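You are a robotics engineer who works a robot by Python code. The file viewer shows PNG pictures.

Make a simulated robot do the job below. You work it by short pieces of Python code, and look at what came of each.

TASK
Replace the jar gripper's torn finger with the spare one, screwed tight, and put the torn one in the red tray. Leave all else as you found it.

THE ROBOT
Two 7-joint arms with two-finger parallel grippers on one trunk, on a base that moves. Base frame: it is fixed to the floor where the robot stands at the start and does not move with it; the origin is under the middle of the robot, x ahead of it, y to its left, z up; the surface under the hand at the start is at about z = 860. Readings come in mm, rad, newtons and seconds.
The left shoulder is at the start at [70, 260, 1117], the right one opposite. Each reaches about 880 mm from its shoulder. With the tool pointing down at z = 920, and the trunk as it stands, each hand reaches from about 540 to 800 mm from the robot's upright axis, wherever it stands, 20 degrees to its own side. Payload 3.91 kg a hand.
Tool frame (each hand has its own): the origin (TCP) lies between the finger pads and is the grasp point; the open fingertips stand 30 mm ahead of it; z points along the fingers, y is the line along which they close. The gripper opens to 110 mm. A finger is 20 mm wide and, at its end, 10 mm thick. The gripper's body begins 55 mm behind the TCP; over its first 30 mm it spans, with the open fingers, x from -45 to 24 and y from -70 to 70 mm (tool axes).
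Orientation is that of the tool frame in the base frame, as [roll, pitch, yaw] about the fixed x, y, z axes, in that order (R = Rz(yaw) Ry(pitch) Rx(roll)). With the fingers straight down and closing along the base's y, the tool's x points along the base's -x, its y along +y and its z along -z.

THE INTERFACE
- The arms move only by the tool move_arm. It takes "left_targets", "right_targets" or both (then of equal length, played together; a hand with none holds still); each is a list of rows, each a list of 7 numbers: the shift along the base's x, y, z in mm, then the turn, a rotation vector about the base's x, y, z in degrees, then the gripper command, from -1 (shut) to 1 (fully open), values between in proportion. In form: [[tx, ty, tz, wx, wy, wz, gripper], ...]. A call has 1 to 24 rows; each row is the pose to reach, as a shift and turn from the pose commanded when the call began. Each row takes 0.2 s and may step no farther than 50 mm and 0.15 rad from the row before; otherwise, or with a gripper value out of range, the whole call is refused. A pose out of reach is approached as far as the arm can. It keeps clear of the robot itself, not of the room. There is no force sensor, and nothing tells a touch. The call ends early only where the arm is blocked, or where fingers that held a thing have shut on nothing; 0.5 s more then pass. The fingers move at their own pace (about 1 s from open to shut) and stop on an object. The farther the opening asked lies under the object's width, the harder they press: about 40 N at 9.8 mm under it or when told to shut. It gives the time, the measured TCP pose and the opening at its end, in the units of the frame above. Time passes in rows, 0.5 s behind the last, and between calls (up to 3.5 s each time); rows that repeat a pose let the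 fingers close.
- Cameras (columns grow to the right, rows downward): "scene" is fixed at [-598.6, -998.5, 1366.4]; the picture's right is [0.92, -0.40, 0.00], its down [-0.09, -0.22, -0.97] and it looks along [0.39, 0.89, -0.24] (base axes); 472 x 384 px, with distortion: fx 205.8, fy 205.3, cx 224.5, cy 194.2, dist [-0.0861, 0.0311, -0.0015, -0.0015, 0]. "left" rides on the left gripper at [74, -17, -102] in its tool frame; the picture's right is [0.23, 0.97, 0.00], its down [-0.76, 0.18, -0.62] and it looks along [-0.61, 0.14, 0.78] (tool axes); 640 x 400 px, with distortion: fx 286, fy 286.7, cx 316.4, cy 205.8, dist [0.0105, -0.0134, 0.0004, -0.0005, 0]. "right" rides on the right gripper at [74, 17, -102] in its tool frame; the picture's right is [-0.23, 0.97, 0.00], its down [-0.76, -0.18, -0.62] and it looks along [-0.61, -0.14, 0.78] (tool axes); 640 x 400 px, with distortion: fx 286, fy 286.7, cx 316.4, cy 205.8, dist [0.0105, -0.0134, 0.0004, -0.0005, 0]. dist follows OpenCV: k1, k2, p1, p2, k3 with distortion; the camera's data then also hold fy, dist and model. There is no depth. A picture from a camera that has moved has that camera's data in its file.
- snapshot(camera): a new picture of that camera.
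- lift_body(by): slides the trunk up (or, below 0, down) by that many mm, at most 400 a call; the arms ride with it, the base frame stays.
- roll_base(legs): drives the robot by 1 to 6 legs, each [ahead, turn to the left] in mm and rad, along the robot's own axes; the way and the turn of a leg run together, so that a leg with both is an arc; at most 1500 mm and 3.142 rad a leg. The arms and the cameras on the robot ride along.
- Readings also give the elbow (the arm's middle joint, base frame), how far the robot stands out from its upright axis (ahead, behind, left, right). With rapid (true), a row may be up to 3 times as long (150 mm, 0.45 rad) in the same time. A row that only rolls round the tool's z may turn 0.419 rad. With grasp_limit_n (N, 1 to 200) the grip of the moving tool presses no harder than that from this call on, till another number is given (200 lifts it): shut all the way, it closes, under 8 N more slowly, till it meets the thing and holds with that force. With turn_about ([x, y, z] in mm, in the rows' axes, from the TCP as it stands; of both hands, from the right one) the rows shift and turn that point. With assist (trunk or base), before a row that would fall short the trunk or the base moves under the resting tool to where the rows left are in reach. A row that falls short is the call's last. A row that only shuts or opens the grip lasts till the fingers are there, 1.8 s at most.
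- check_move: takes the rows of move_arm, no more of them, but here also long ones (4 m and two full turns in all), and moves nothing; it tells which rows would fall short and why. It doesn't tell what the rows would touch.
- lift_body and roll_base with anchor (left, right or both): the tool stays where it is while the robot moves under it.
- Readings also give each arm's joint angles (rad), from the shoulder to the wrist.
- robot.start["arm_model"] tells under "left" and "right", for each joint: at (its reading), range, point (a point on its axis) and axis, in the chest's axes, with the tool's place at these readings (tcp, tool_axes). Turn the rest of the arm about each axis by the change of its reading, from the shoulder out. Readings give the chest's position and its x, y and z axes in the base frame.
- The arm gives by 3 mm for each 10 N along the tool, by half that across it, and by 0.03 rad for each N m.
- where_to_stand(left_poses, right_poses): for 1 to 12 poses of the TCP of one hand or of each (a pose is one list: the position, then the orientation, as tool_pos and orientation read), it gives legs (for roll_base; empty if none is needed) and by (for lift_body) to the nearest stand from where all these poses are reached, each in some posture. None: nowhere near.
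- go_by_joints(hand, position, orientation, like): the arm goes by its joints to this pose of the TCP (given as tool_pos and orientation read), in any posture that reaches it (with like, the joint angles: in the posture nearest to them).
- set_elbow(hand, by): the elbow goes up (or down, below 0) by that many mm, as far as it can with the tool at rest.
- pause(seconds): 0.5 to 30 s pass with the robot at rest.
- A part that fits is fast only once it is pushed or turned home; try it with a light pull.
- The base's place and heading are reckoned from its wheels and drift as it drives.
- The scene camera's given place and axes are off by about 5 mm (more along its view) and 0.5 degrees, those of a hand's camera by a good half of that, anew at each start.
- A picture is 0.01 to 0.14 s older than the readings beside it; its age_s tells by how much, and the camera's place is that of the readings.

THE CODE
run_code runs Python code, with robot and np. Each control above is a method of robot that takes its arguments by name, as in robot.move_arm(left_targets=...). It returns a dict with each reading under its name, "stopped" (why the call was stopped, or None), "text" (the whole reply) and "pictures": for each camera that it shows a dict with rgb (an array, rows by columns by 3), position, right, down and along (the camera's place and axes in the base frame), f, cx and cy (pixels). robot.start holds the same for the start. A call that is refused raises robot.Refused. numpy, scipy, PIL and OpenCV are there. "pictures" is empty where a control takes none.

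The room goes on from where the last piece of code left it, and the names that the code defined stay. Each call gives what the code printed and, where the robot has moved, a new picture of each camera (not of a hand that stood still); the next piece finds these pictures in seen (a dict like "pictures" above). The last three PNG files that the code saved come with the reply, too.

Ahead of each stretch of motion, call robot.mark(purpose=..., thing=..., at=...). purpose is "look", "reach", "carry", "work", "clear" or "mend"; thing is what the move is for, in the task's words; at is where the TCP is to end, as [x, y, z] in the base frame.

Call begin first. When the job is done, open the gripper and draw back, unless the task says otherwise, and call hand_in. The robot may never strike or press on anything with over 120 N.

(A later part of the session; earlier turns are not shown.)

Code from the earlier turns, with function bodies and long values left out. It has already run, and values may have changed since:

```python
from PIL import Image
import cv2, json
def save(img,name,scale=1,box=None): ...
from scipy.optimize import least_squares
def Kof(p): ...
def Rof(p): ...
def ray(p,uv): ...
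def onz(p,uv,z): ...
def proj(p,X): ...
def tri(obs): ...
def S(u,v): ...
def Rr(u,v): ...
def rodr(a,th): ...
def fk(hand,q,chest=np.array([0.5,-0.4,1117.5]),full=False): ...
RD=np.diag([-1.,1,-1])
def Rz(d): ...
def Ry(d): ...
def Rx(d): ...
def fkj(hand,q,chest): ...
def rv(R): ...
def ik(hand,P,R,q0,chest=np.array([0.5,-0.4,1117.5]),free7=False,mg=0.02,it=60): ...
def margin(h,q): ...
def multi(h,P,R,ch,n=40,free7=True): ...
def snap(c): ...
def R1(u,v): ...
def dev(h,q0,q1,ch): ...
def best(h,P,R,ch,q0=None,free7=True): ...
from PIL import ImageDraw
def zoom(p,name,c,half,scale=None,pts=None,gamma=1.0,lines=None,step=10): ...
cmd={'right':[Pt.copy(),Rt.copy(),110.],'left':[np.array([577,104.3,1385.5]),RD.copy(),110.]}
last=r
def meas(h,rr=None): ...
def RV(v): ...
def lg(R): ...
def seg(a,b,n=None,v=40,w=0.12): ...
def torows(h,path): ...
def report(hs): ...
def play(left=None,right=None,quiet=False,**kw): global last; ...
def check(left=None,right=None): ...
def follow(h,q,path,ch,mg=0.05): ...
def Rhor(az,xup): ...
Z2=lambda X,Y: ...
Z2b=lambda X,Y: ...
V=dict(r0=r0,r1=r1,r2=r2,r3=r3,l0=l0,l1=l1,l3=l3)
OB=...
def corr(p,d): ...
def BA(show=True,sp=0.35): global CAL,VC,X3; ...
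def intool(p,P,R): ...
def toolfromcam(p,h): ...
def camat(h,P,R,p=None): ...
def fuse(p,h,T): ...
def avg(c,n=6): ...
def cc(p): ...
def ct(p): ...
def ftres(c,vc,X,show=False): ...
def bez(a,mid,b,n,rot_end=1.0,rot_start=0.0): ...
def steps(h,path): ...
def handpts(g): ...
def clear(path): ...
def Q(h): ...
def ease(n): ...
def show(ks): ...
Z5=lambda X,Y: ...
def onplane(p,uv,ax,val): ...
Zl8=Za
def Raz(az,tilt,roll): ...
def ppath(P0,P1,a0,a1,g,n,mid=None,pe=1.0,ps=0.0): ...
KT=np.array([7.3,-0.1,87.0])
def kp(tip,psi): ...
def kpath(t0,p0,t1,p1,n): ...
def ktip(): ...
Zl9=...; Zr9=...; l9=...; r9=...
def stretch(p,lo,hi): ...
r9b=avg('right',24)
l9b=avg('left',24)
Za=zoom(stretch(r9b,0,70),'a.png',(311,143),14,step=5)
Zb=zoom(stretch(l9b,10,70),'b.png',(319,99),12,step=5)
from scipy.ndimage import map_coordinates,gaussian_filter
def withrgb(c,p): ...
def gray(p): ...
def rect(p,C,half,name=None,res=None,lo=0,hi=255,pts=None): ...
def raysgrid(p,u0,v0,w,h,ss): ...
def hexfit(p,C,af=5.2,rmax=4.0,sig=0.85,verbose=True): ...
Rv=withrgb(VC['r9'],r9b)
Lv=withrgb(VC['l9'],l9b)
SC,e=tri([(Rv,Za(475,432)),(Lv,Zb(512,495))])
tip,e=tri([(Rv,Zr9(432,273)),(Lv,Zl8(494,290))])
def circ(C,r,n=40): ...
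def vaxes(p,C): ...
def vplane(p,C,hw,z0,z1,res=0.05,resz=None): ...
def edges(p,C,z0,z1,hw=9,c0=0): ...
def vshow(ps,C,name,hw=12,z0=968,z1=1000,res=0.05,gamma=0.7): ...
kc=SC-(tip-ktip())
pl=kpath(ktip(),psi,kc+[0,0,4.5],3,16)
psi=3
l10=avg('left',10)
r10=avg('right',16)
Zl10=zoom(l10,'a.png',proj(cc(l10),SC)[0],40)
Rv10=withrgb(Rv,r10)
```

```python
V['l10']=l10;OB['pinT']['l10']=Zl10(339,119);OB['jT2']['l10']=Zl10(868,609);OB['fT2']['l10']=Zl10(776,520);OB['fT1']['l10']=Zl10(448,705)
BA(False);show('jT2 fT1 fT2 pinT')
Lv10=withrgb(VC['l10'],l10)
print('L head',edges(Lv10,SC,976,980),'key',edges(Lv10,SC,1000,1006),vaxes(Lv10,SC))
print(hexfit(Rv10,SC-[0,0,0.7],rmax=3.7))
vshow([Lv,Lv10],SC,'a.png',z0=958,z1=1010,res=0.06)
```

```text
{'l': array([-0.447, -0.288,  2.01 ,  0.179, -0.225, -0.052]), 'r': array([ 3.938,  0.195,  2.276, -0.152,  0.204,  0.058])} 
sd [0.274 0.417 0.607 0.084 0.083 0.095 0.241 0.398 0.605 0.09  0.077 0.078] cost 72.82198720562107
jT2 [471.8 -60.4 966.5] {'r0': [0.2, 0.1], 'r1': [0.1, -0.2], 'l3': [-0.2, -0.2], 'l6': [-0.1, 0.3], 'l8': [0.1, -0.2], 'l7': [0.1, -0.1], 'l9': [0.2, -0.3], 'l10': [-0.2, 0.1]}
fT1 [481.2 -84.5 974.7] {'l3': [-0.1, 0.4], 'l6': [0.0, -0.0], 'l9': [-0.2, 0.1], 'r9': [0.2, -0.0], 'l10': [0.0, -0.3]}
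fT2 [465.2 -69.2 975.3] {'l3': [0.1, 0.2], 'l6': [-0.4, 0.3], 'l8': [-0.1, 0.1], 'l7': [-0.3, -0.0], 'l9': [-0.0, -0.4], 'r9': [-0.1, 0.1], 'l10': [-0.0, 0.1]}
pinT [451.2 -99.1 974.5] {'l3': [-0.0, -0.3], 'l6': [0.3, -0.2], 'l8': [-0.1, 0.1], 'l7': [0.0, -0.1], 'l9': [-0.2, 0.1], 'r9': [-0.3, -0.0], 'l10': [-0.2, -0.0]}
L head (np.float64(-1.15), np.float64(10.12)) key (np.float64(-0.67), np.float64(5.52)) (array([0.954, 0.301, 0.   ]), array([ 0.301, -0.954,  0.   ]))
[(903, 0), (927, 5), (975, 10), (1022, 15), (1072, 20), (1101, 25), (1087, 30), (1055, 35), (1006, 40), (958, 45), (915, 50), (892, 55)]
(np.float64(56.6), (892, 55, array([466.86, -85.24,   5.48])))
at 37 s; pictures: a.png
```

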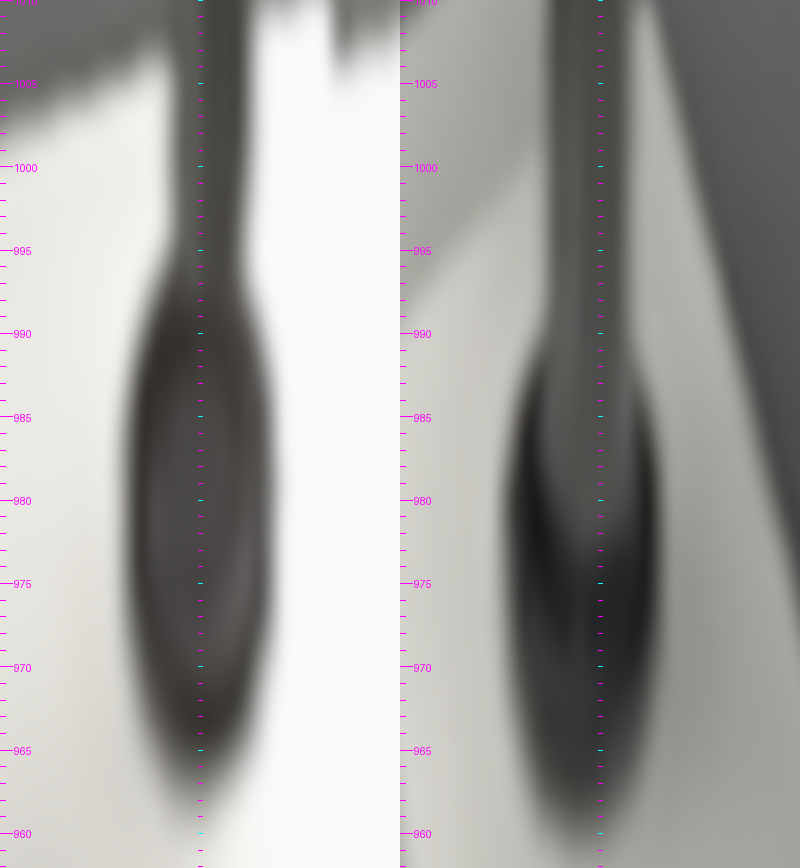

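```python
SC=np.array([465.2,-84.8,980.4])
kc=kc+[-0.25,0.42,-0.4];print(kc)
pl=[kp(kc+[0,0,3],0),kp(kc+[0,0,1],0),kp(kc+[0,0,-1],0),kp(kc+[0,0,-2.5],0)];psi=0
robot.mark(purpose="work",thing="torn finger's screw",at=pl[-1][0].tolist())
play(left=pl)
l11=avg('left',8);r11=avg('right',8);Rv=withrgb(VC['r9'],r9b)
vshow([withrgb(Rv,r10),withrgb(Rv,r11)],SC,'a.png',hw=18,z0=968,z1=1052,res=0.08)
Zl11=zoom(l11,'b.png',(316,106),40)
```

```text
[464.535 -84.844 981.143]
left pos [ 472.5  -85.1 1067.8] err [ 0.665 -0.356  2.157] roterr(deg) [ 0.206  0.057 -0.034] open 4.3 q [2.023, -0.326, -2.199, 1.499, -0.817, 0.48, -2.843]
t 38.6 chest [-0.8, 0.1, 1316.9]
b.png u=276+X/12-.5, v=66+Y/12-.5
at 39 s; pictures: scene, left, a.png, b.png
```

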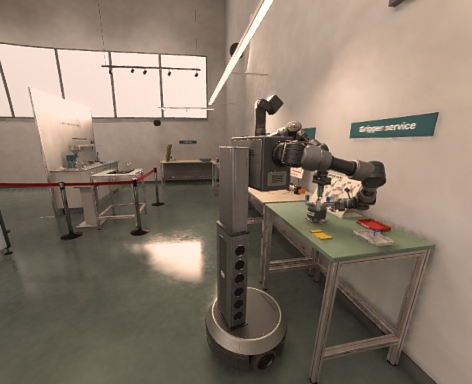

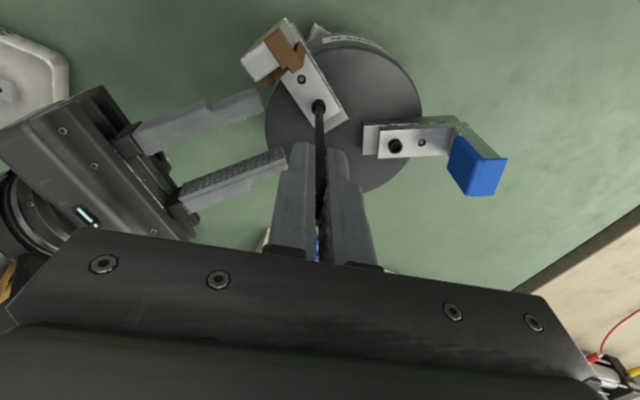

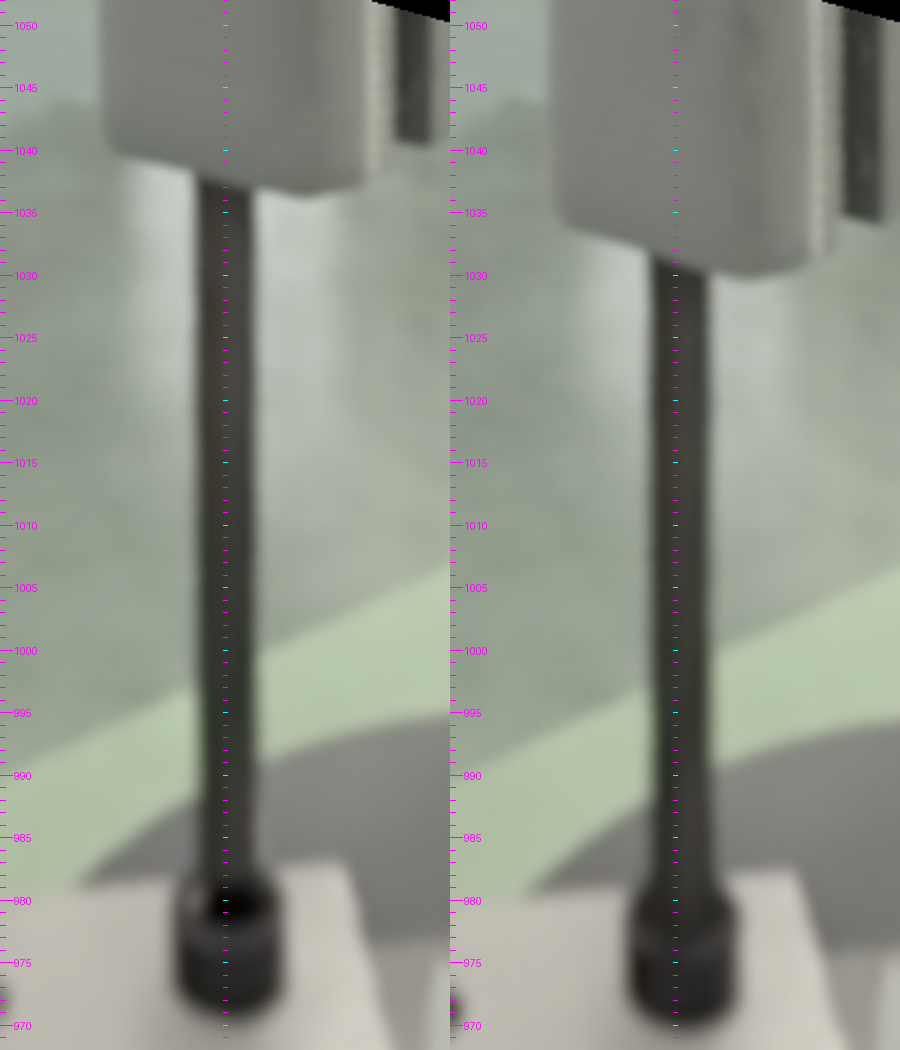

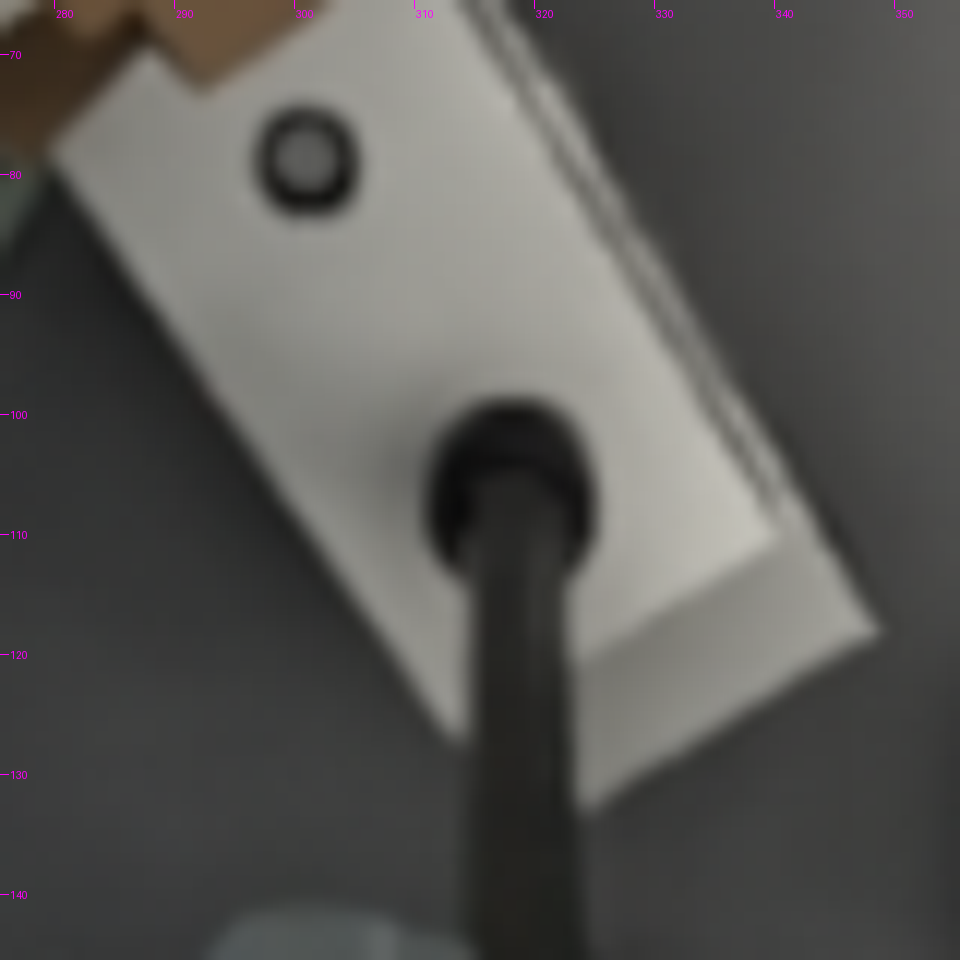

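```python
def offs(l,r_,zt=None,show=True):
    zt=SC[2] if zt is None else zt
    L=cc(l);R_=withrgb(Rv,r_)
    hl,kl=edges(L,SC,zt-5,zt-1),edges(L,SC,zt+18,zt+23);hr,kr=edges(R_,SC,zt-6,zt-3.5),edges(R_,SC,zt+14,zt+22)
    d=np.linalg.lstsq(np.array([vaxes(L,SC)[1][:2],vaxes(R_,SC)[1][:2]]),[kl[0]-hl[0],kr[0]-hr[0]],rcond=0.15)[0]
    if show: print('L',np.array([hl,kl]).ravel(),'R',np.array([hr,kr]).ravel(),'key-head',d)
    return d
offs(l10,r10);offs(l11,r11);print(l10['T'][0],l11['T'][0])
def turn(p1,dz,n=None,quiet=False):
    global psi
    n=n or max(2,int(np.ceil(abs(p1-psi)/7.2)));ok=play(left=kpath(ktip(),psi,kc+[0,0,dz],p1,n),quiet=quiet);psi=p1;return ok
def look(n=6,prev=None,zt=None):
    l=avg('left',n);r_=avg('right',n);P,R=l['T'];print('fused tip',P+R@KT,'cmd tip',ktip(),'yaw err',np.degrees(lg(R@cmd['left'][1].T)))
    offs(l,r_,zt);vshow([withrgb(Rv,x) for x in ([prev] if prev else [])+[r_]],SC,'a.png',hw=18,z0=968,z1=1052,res=0.08);zoom(l,'b.png',(316,126),60);return l,r_
turn(30,-2.5,8)
l12,r12=look(prev=r11)
```

```text
L [-0.97  9.98 -0.54  5.4 ] R [0.18 9.85 0.08 5.33] key-head [ 0.186 -0.392]
L [-0.1   9.87 -0.2   5.38] R [0.47 9.85 0.42 5.44] key-head [-0.121  0.071]
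[ 472.352  -84.234 1072.495] [ 472.781  -84.801 1067.803]
left pos [ 471.1  -80.4 1068.4] err [0.293 0.707 2.757] roterr(deg) [0.178 0.103 0.057] open 4.3 q [1.97, -0.286, -2.112, 1.496, -0.939, 0.429, -2.372]
t 40.8 chest [-0.6, -0.2, 1316.8]
fused tip [464.8   -84.07  981.218] cmd tip [464.535 -84.844 978.643] yaw err [0.183 0.123 0.147]
L [-0.89  9.79 -0.9   5.43] R [1.06 9.87 1.03 5.95] key-head [-0.028 -0.013]
b.png u=256+X/8-.5, v=66+Y/8-.5
at 41 s; pictures: scene, left, a.png, b.png
```

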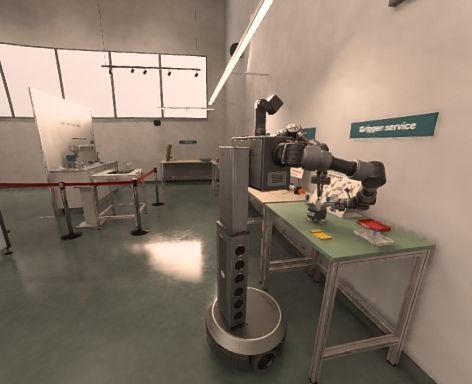

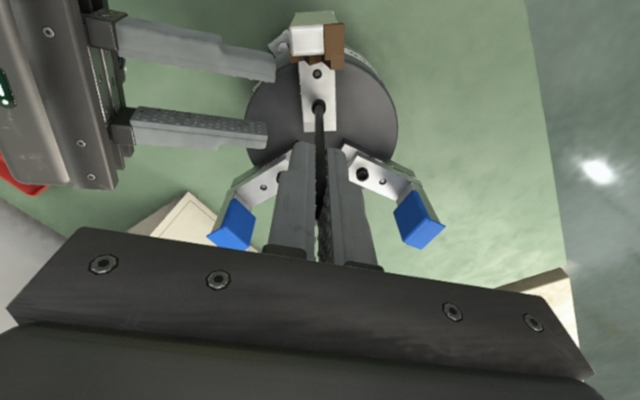

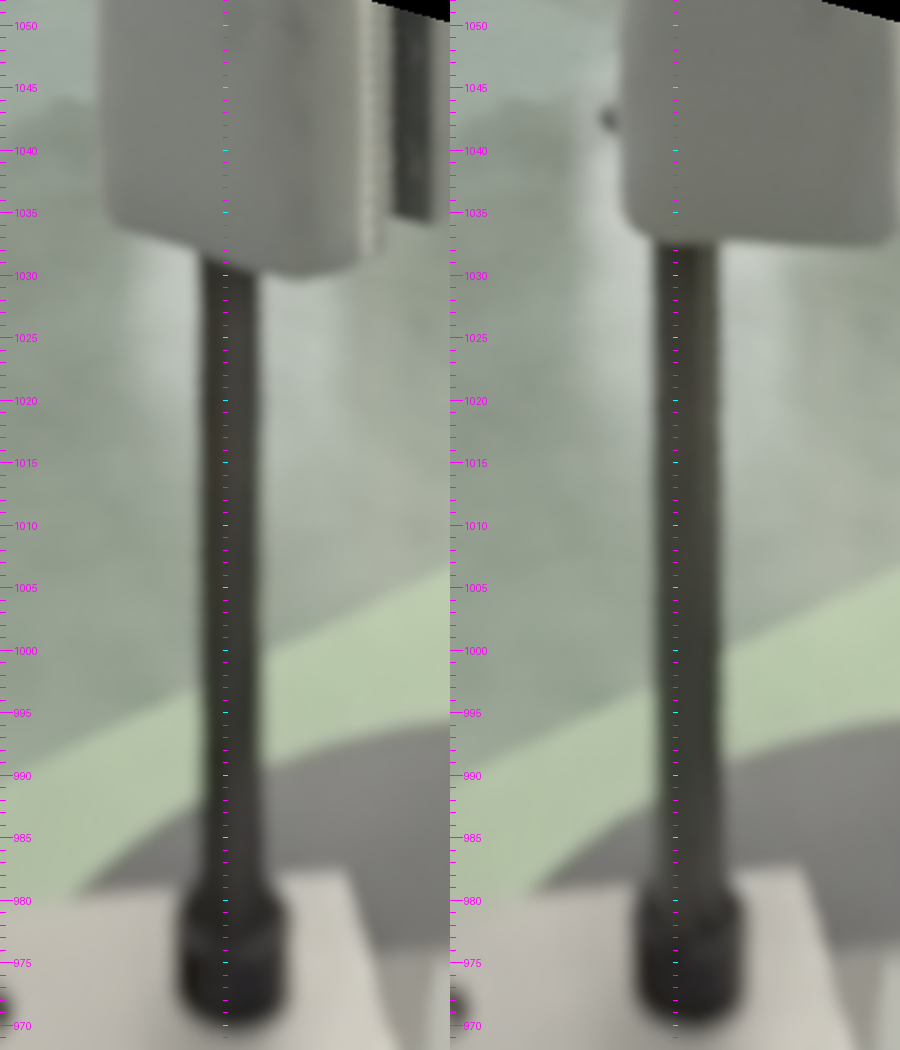

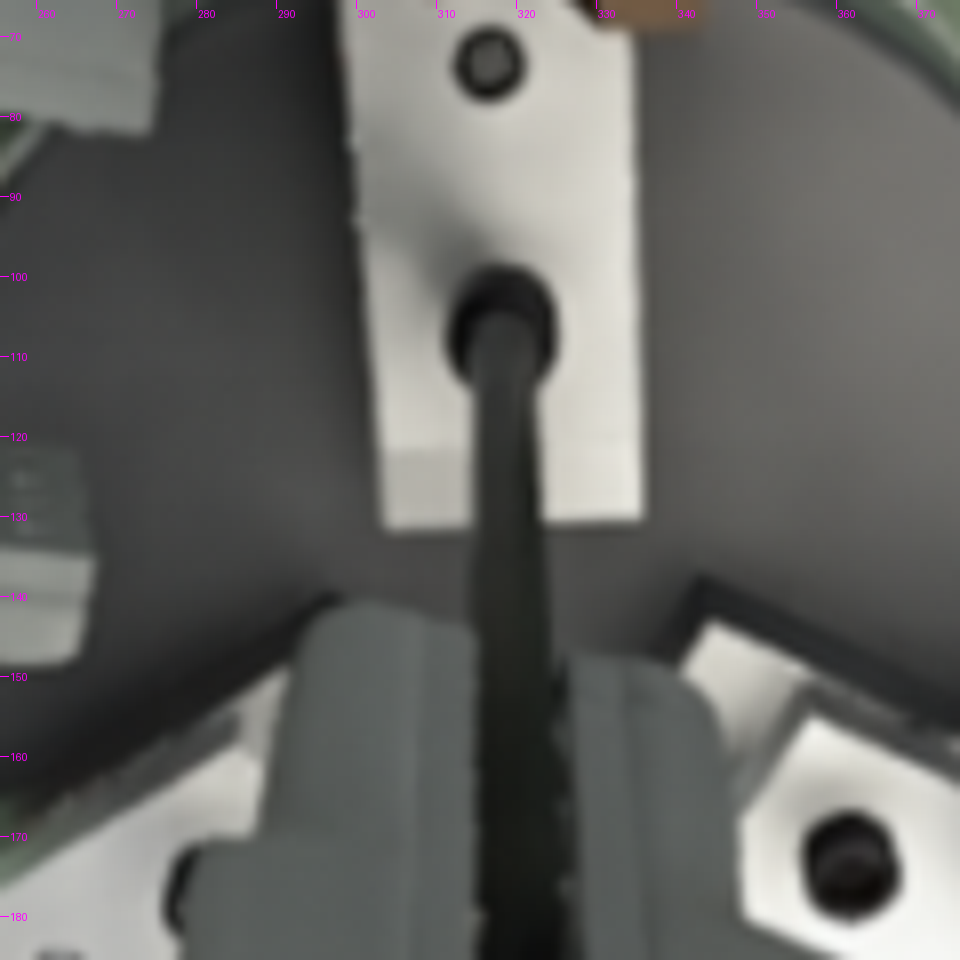

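```python
turn(62,-3,8)
l13,r13=look(prev=r12)
```

```text
left pos [ 467.7  -79.6 1066.1] err [-0.174 -1.249  0.957] roterr(deg) [ 0.054 -0.263 -0.431] open 4.3 q [1.911, -0.255, -2.021, 1.504, -1.054, 0.358, -1.859]
t 42.7 chest [0.2, 0.1, 1318.2]
fused tip [464.69  -85.241 978.497] cmd tip [464.535 -84.844 978.143] yaw err [ 0.042 -0.266 -0.394]
L [-0.38  9.98 -0.64  5.52] R [0.56 9.82 0.36 5.37] key-head [-0.266  0.012]
b.png u=256+X/8-.5, v=66+Y/8-.5
at 43 s; pictures: scene, left, a.png, b.png
```

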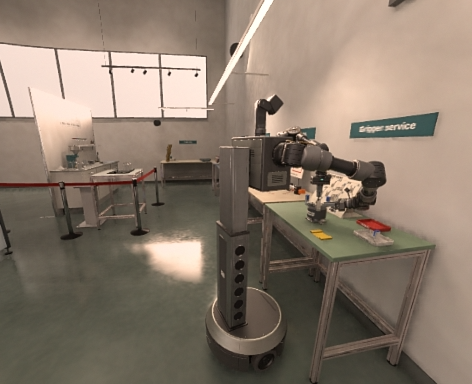

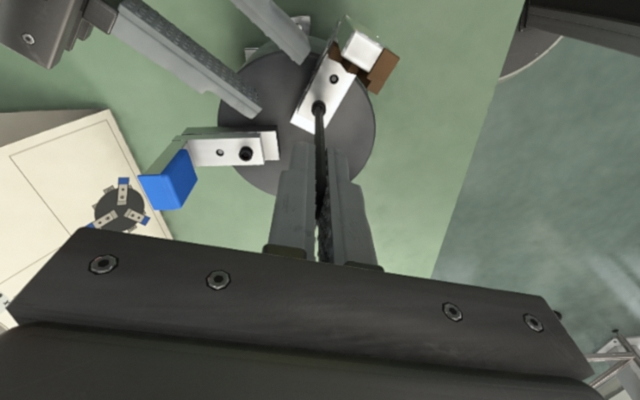

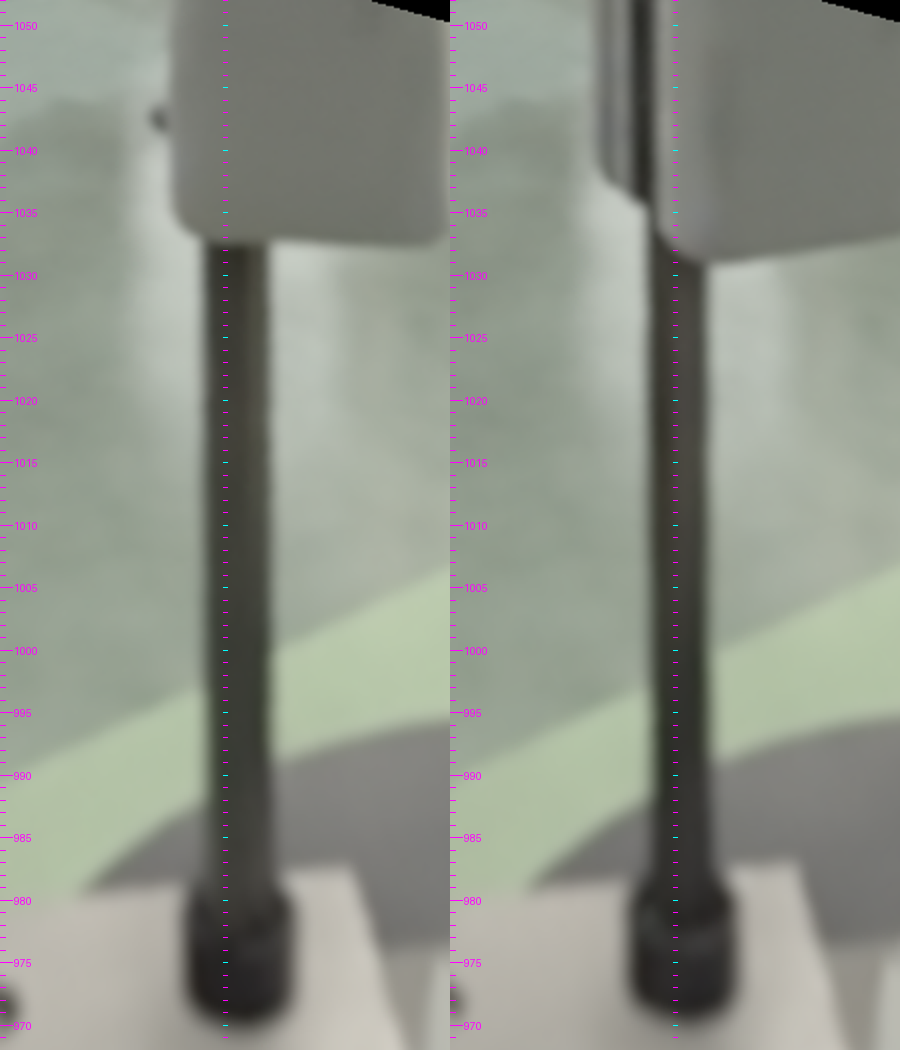

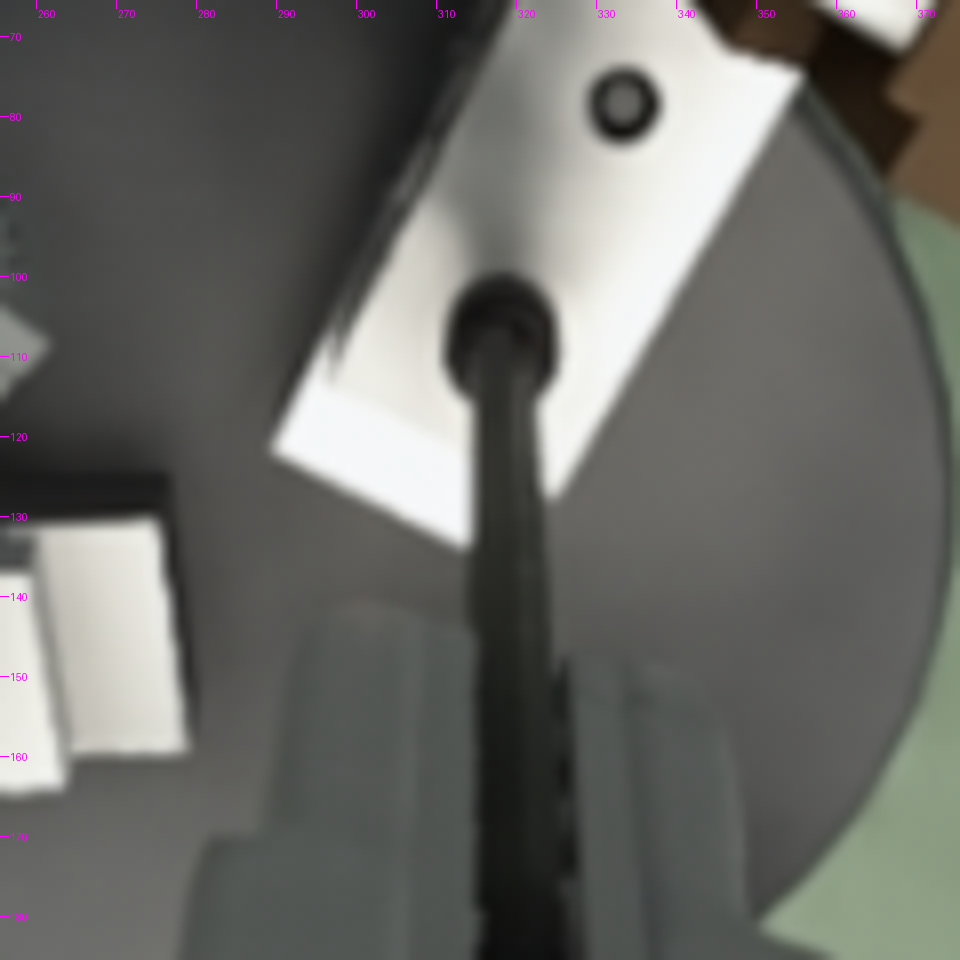

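```python
turn(77,-4.5,4)
l14,r14=look(prev=r13)
```

```text
left pos [ 466.1  -77.9 1064.7] err [ 0.02  -0.192  1.057] roterr(deg) [-0.097 -0.424  0.269] open 4.3 q [1.883, -0.239, -1.977, 1.504, -1.107, 0.326, -1.606]
t 43.9 chest [-0.3, 0.1, 1318.2]
fused tip [465.048 -84.762 977.959] cmd tip [464.535 -84.844 976.643] yaw err [-0.164 -0.402  0.243]
L [-0.08  9.87 -0.37  5.25] R [0.76 9.81 0.83 5.52] key-head [-0.296  0.482]
b.png u=256+X/8-.5, v=66+Y/8-.5
at 44 s; pictures: scene, left, a.png, b.png
```

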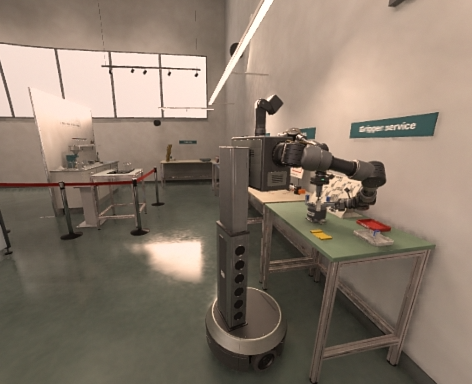

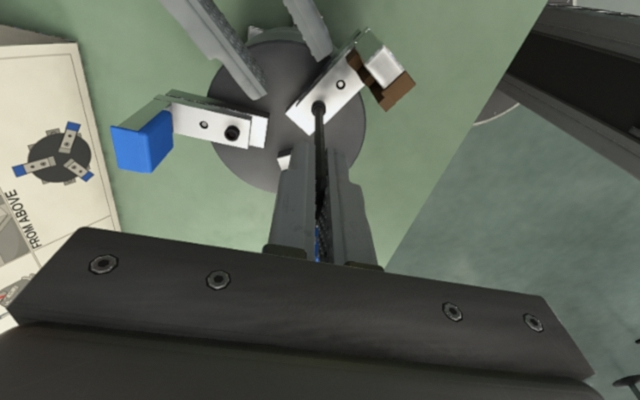

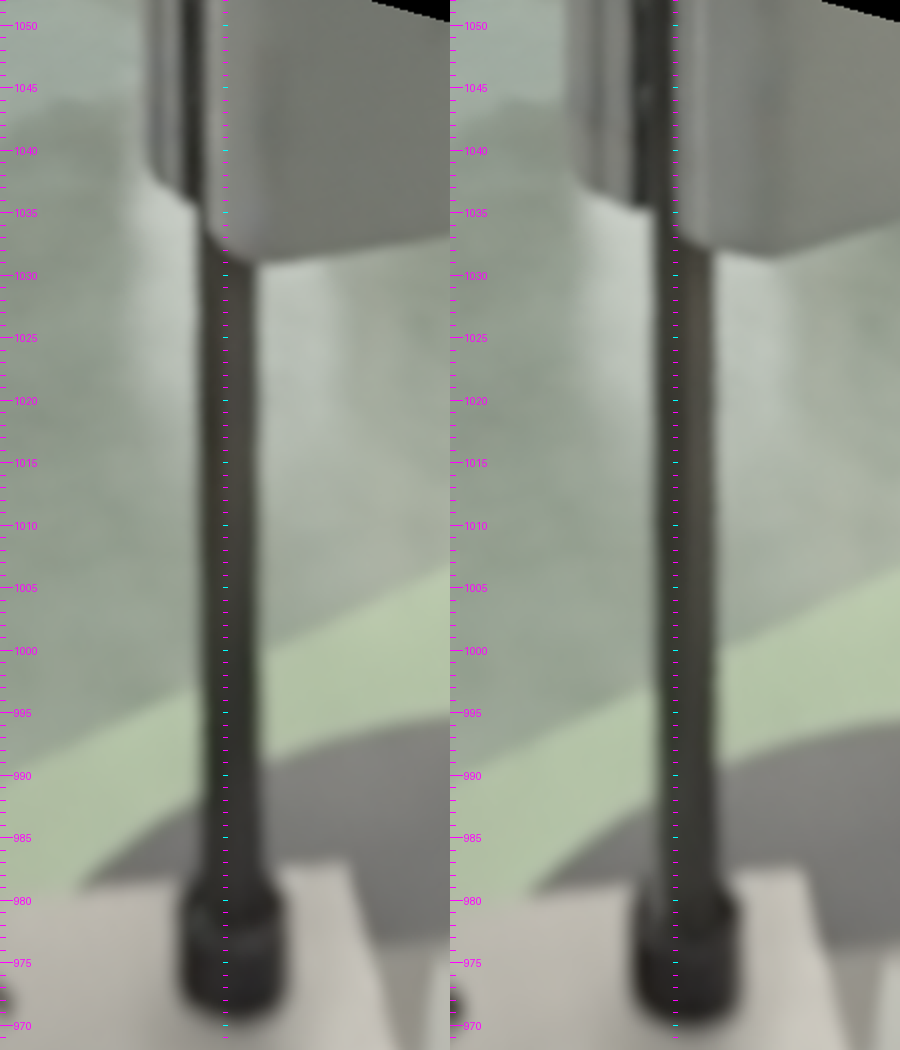

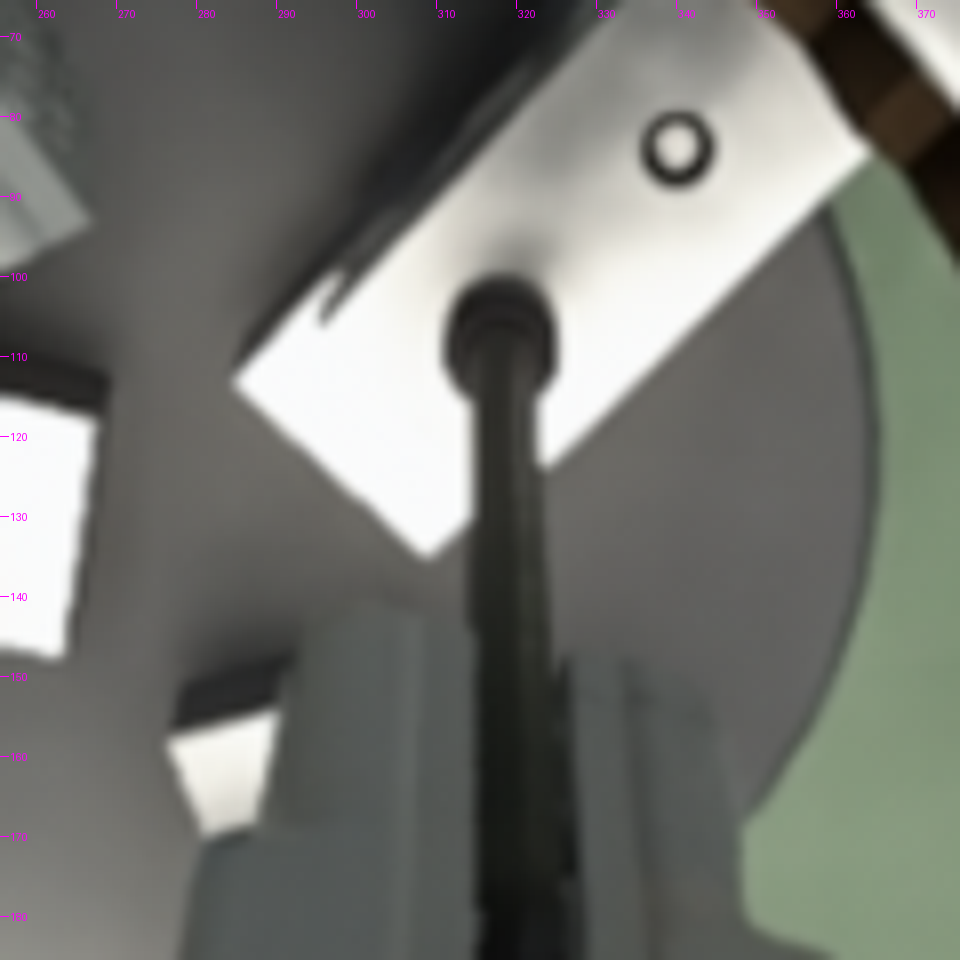

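```python
print(last["left joints allow a turn about the tool's z of"])
turn(325,-4.0)
print(last["left joints allow a turn about the tool's z of"])
l15,r15=look(prev=r14)
vshow([withrgb(Rv,r14),withrgb(Rv,r15)],SC,'c.png',hw=13,z0=964,z1=992,res=0.04)
```

```text
[1.571, -4.712]
left pos [ 470.6  -89.  1065.9] err [ 0.027 -0.051  1.757] roterr(deg) [0.085 0.081 0.073] open 4.3 q [1.775, -0.246, -1.826, 1.393, -1.306, 0.248, 2.606]
t 51.5 chest [-0.1, 0.1, 1318.0]
[2.967, -0.349]
fused tip [464.754 -84.412 978.575] cmd tip [464.535 -84.844 977.143] yaw err [0.09  0.051 0.056]
L [-0.3   9.77 -0.71  4.88] R [0.62 9.91 0.62 5.78] key-head [-0.497  0.619]
b.png u=256+X/8-.5, v=66+Y/8-.5
at 51 s; pictures: scene, left, a.png, b.png, c.png
```

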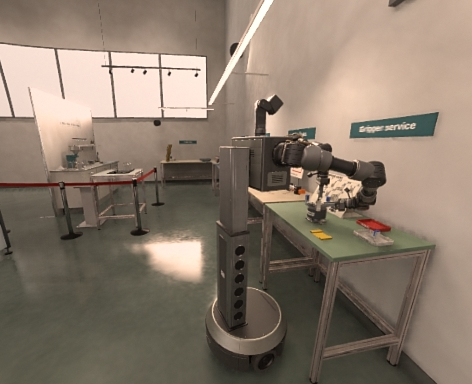

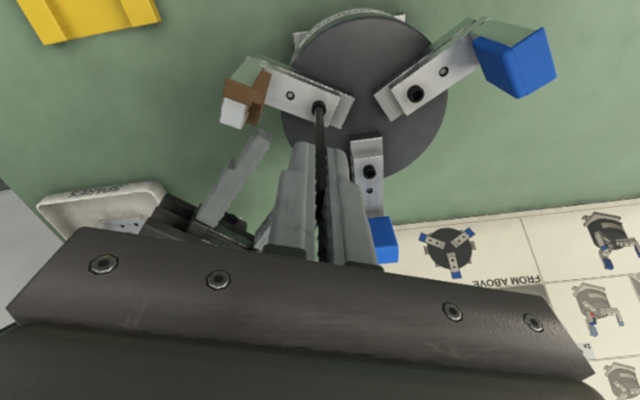

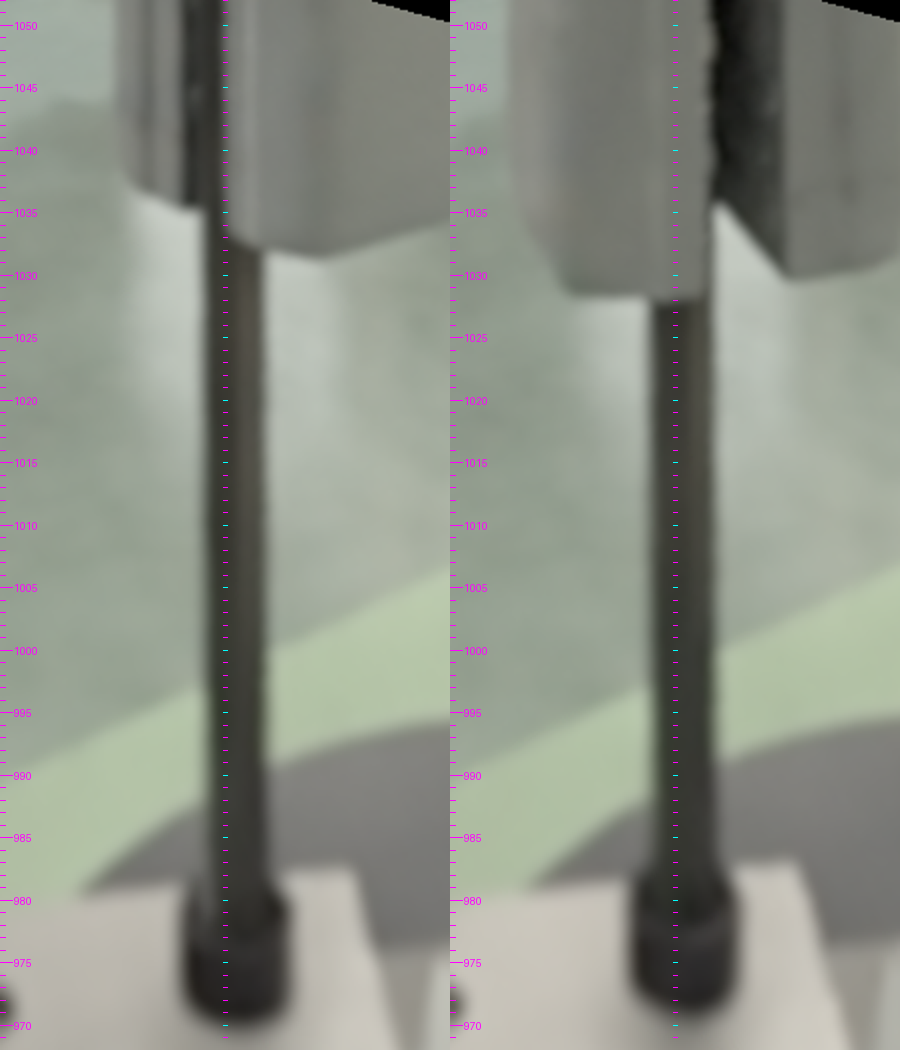

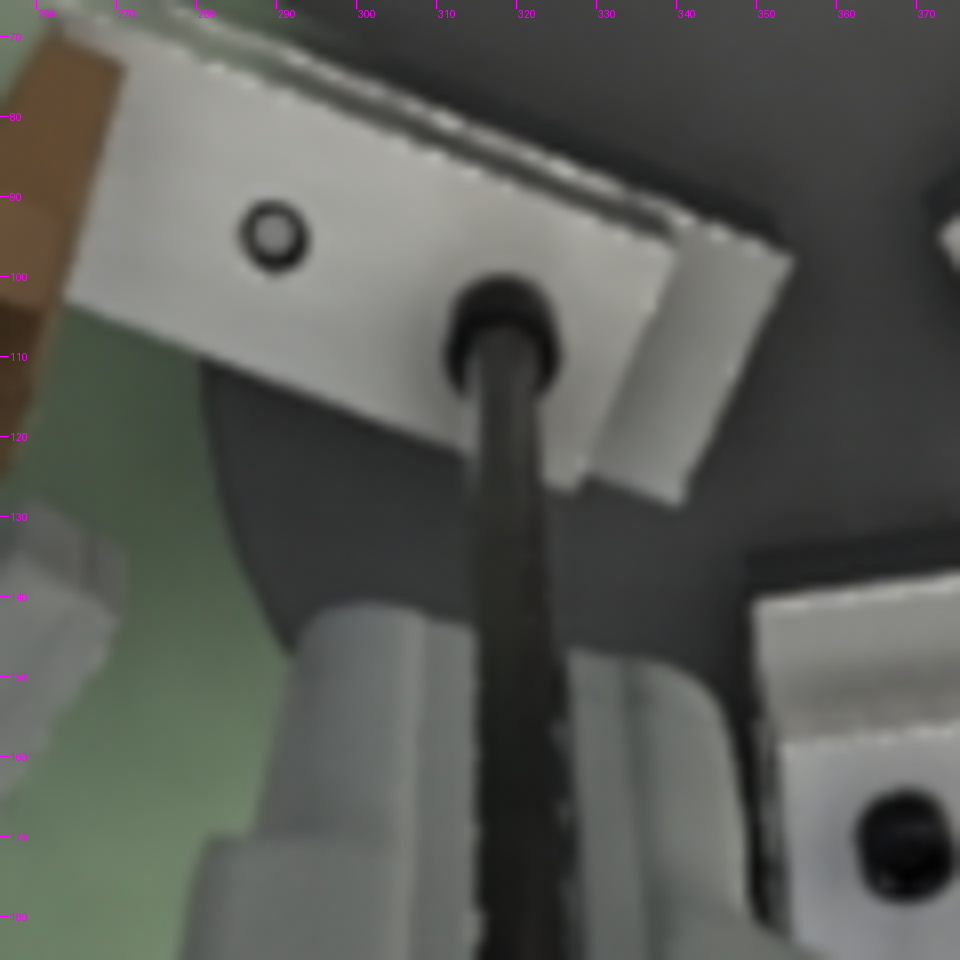

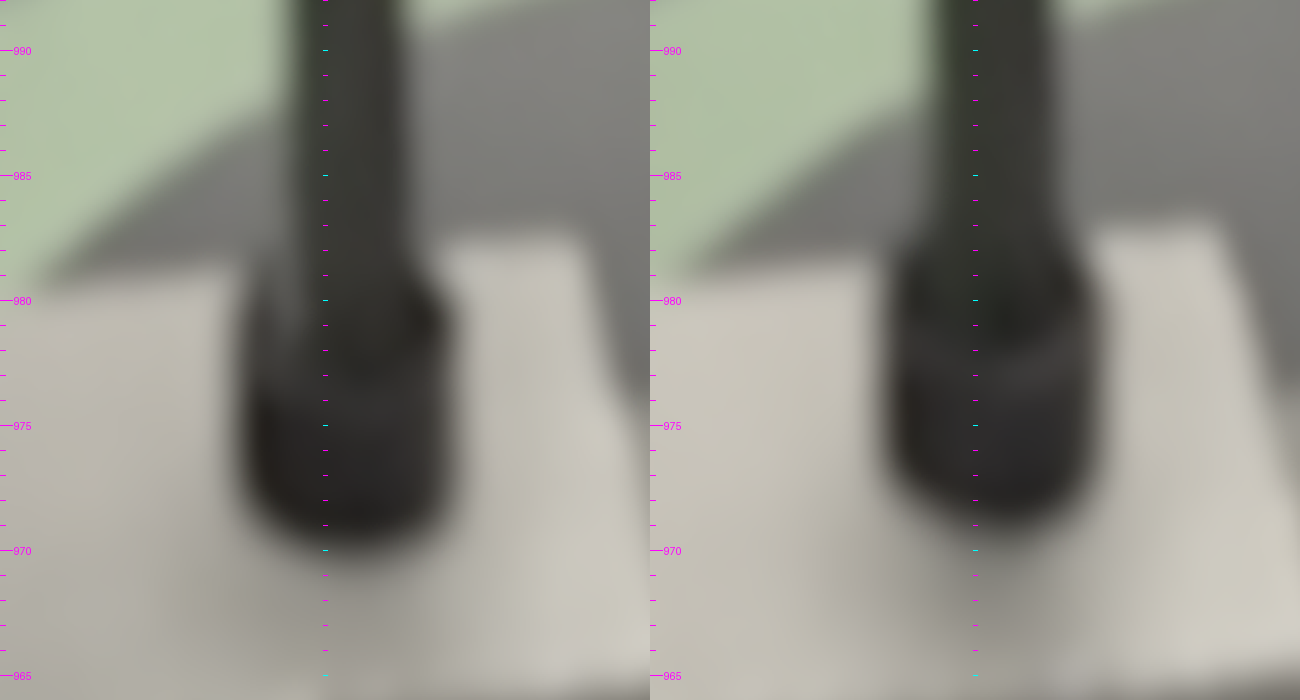

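```python
def regist(ref,p,box):
    x0,y0,x1,y1=box;a=gray(ref)[y0:y1,x0:x1].astype(np.float32);b=gray(p)[y0:y1,x0:x1].astype(np.float32)
    W=np.eye(2,3,dtype=np.float32);cv2.findTransformECC(a,b,W,cv2.MOTION_TRANSLATION,(3,100,1e-6),None,1);return W[:,2]
def Rreg(p):
    d=regist(r9b,p,(345,60,440,130));q=withrgb(Rv,p);q['cx']=Rv['cx']+d[0];q['cy']=Rv['cy']+d[1];return q
def headz(p,guess):
    im,a,z=vplane(Rreg(p),SC,6,966+guess,979+guess,0.1);g=(np.clip(im.mean(2),0,255)/255)**2.2
    c=0.1;m=(np.abs(a-c)>3.3)&(np.abs(a-c)<4.3);pr_=g[:,m].mean(1);d=np.clip(np.gradient(pr_),0,None)**3
    return round(float((z*d).sum()/d.sum()),2)
print([headz(x,0) for x in (r9b,r10,r11,r12,r13,r14,r15)]);H0=np.mean([headz(x,0) for x in (r9b,r10,r11,r12,r13)])
def reseat(p1,h,press=4.3):
    global psi
    up=kc+[0,0,h+3.5];sg=np.sign(p1-psi);t0=ktip()
    path=[kp((t0+up)/2,psi+sg*2),kp(up,psi+sg*3),kp(up,psi+sg*3)];pa=psi+sg*3;pb=p1-sg*14;P=path[-1][0]
    n=int(np.ceil(abs(pb-pa)/23.0));path+=[[P,Rz(pa+(pb-pa)*(i+1)/n)@RD,0] for i in range(n)]
    e=kp(up,p1);path+=[[P+(e[0]-P)*.6,Rz(pb+sg*8)@RD,0],e,kp(kc+[0,0,h+2],p1),kp(kc+[0,0,h],p1),kp(kc+[0,0,h-2],p1),kp(kc+[0,0,h-3.3],p1)]
    ok=play(left=path,quiet=True);psi=p1;P,R=meas('left');print(' reseat err',(P+R@KT-ktip()).round(1),'open',last['left_opening'],last["left joints allow a turn about the tool's z of"]);return ok
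h=0.7
robot.mark(purpose="work",thing="torn finger's screw",at=kp(kc+[0,0,h-3],325)[0].tolist())
reseat(20,h)
l16,r16=look(prev=r15,zt=SC[2]+h)
```

```text
[971.88, 971.77, 971.64, 971.54, 971.68, 971.64, 972.3]
 reseat err [ 1.6 -0.8  0.4] open 4.3 [0.524, -5.76]
fused tip [465.958 -84.794 978.566] cmd tip [464.535 -84.844 978.543] yaw err [-0.066  0.082 -0.097]
L [0.35 9.77 0.29 5.41] R [0.74 9.78 0.95 5.63] key-head [0.135 0.168]
b.png u=256+X/8-.5, v=66+Y/8-.5
at 56 s; pictures: scene, left, a.png, b.png
```

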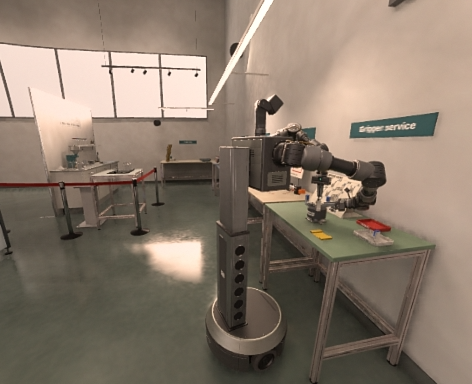

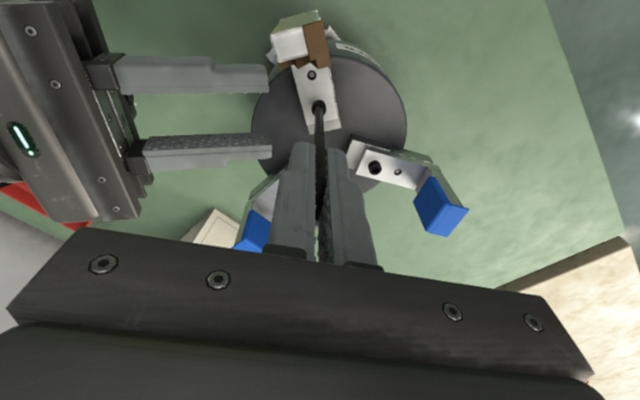

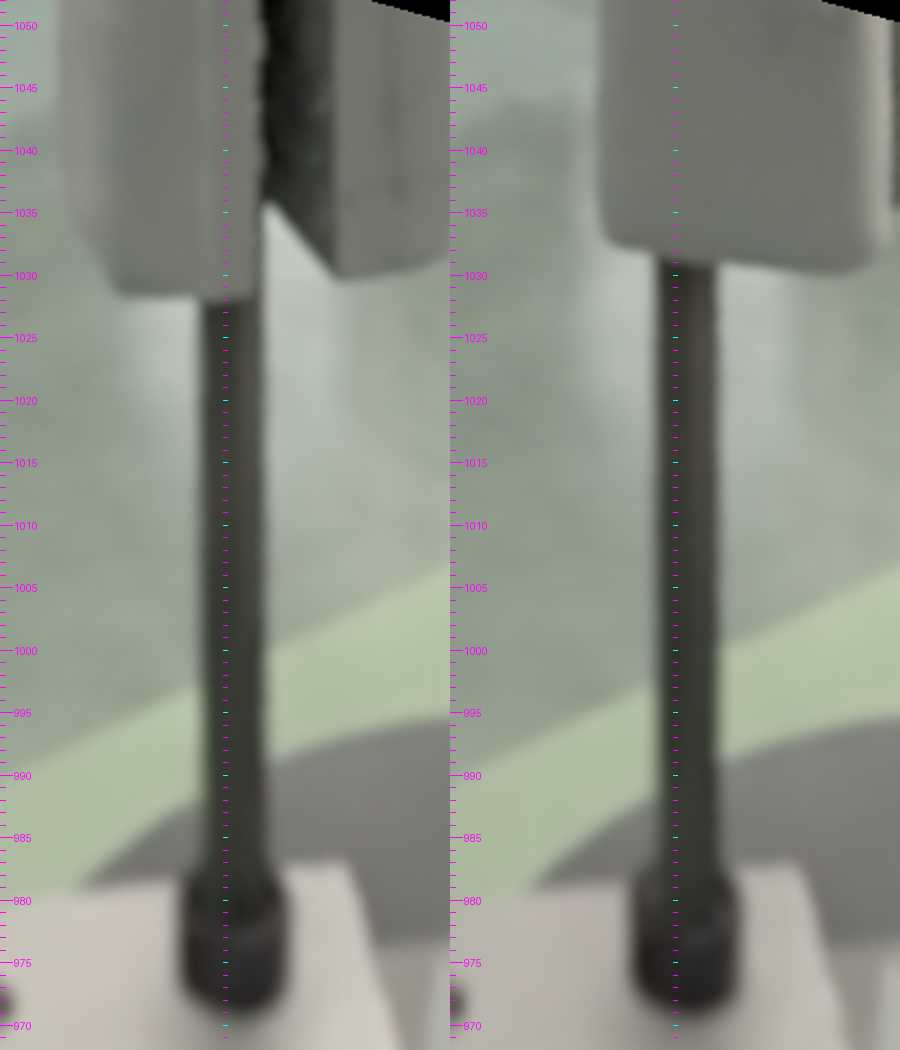

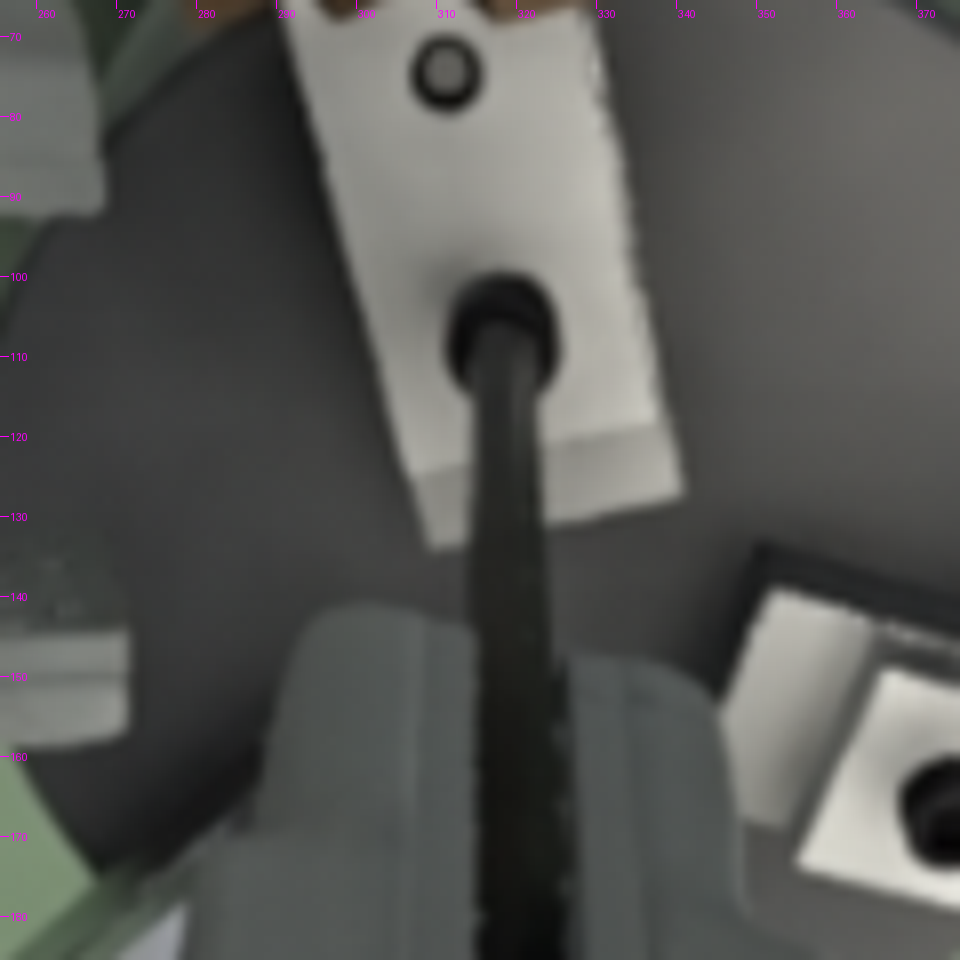

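```python
def stroke_out():
    global h
    ok=turn(325,h+0.85-4.0,n=43,quiet=True);p=avg('right',6);hn=headz(p,h+0.85)-H0;P,R=meas('left')
    print('stroke: h',round(hn,2),'rise',round(hn-h,2),'tip',(P+R@KT).round(1),'err',(P+R@KT-ktip()).round(1),np.degrees(lg(R@cmd['left'][1].T)).round(2),'open',last['left_opening'],last['left_joint angles'])
    d=hn-h;h=hn;return ok and 0.6<d<1.15,p
h=0.62
for i in range(3):
    ok,p=stroke_out()
    if not ok or i==2: break
    if not reseat(20,h): break
vshow([Rreg(r15),Rreg(p)],SC,'a.png',hw=13,z0=966,z1=996,res=0.04);r17=p
```

```text
stroke: h 1.5 rise 0.88 tip [464.5 -84.4 979.5] err [-0.1  0.4  0.9] [-0.07  0.05  0.19] open 4.3 [1.794, -0.248, -1.852, 1.403, -1.274, 0.267, 2.625]
 reseat err [0.7 0.5 0.3] open 4.3 [0.524, -5.76]
stroke: h 2.61 rise 1.11 tip [464.6 -84.  980.1] err [0.1 0.8 0.6] [ 0.07 -0.05  0.3 ] open 4.3 [1.792, -0.25, -1.847, 1.396, -1.283, 0.269, 2.621]
 reseat err [ 0.4  0.1 -0.5] open 4.3 [0.524, -5.76]
stroke: h 3.52 rise 0.91 tip [465.  -85.9 981.1] err [ 0.5 -1.   0.5] [ 0.09 -0.13  0.19] open 4.3 [1.806, -0.251, -1.862, 1.405, -1.264, 0.283, 2.63]
at 93 s; pictures: scene, left, a.png
```

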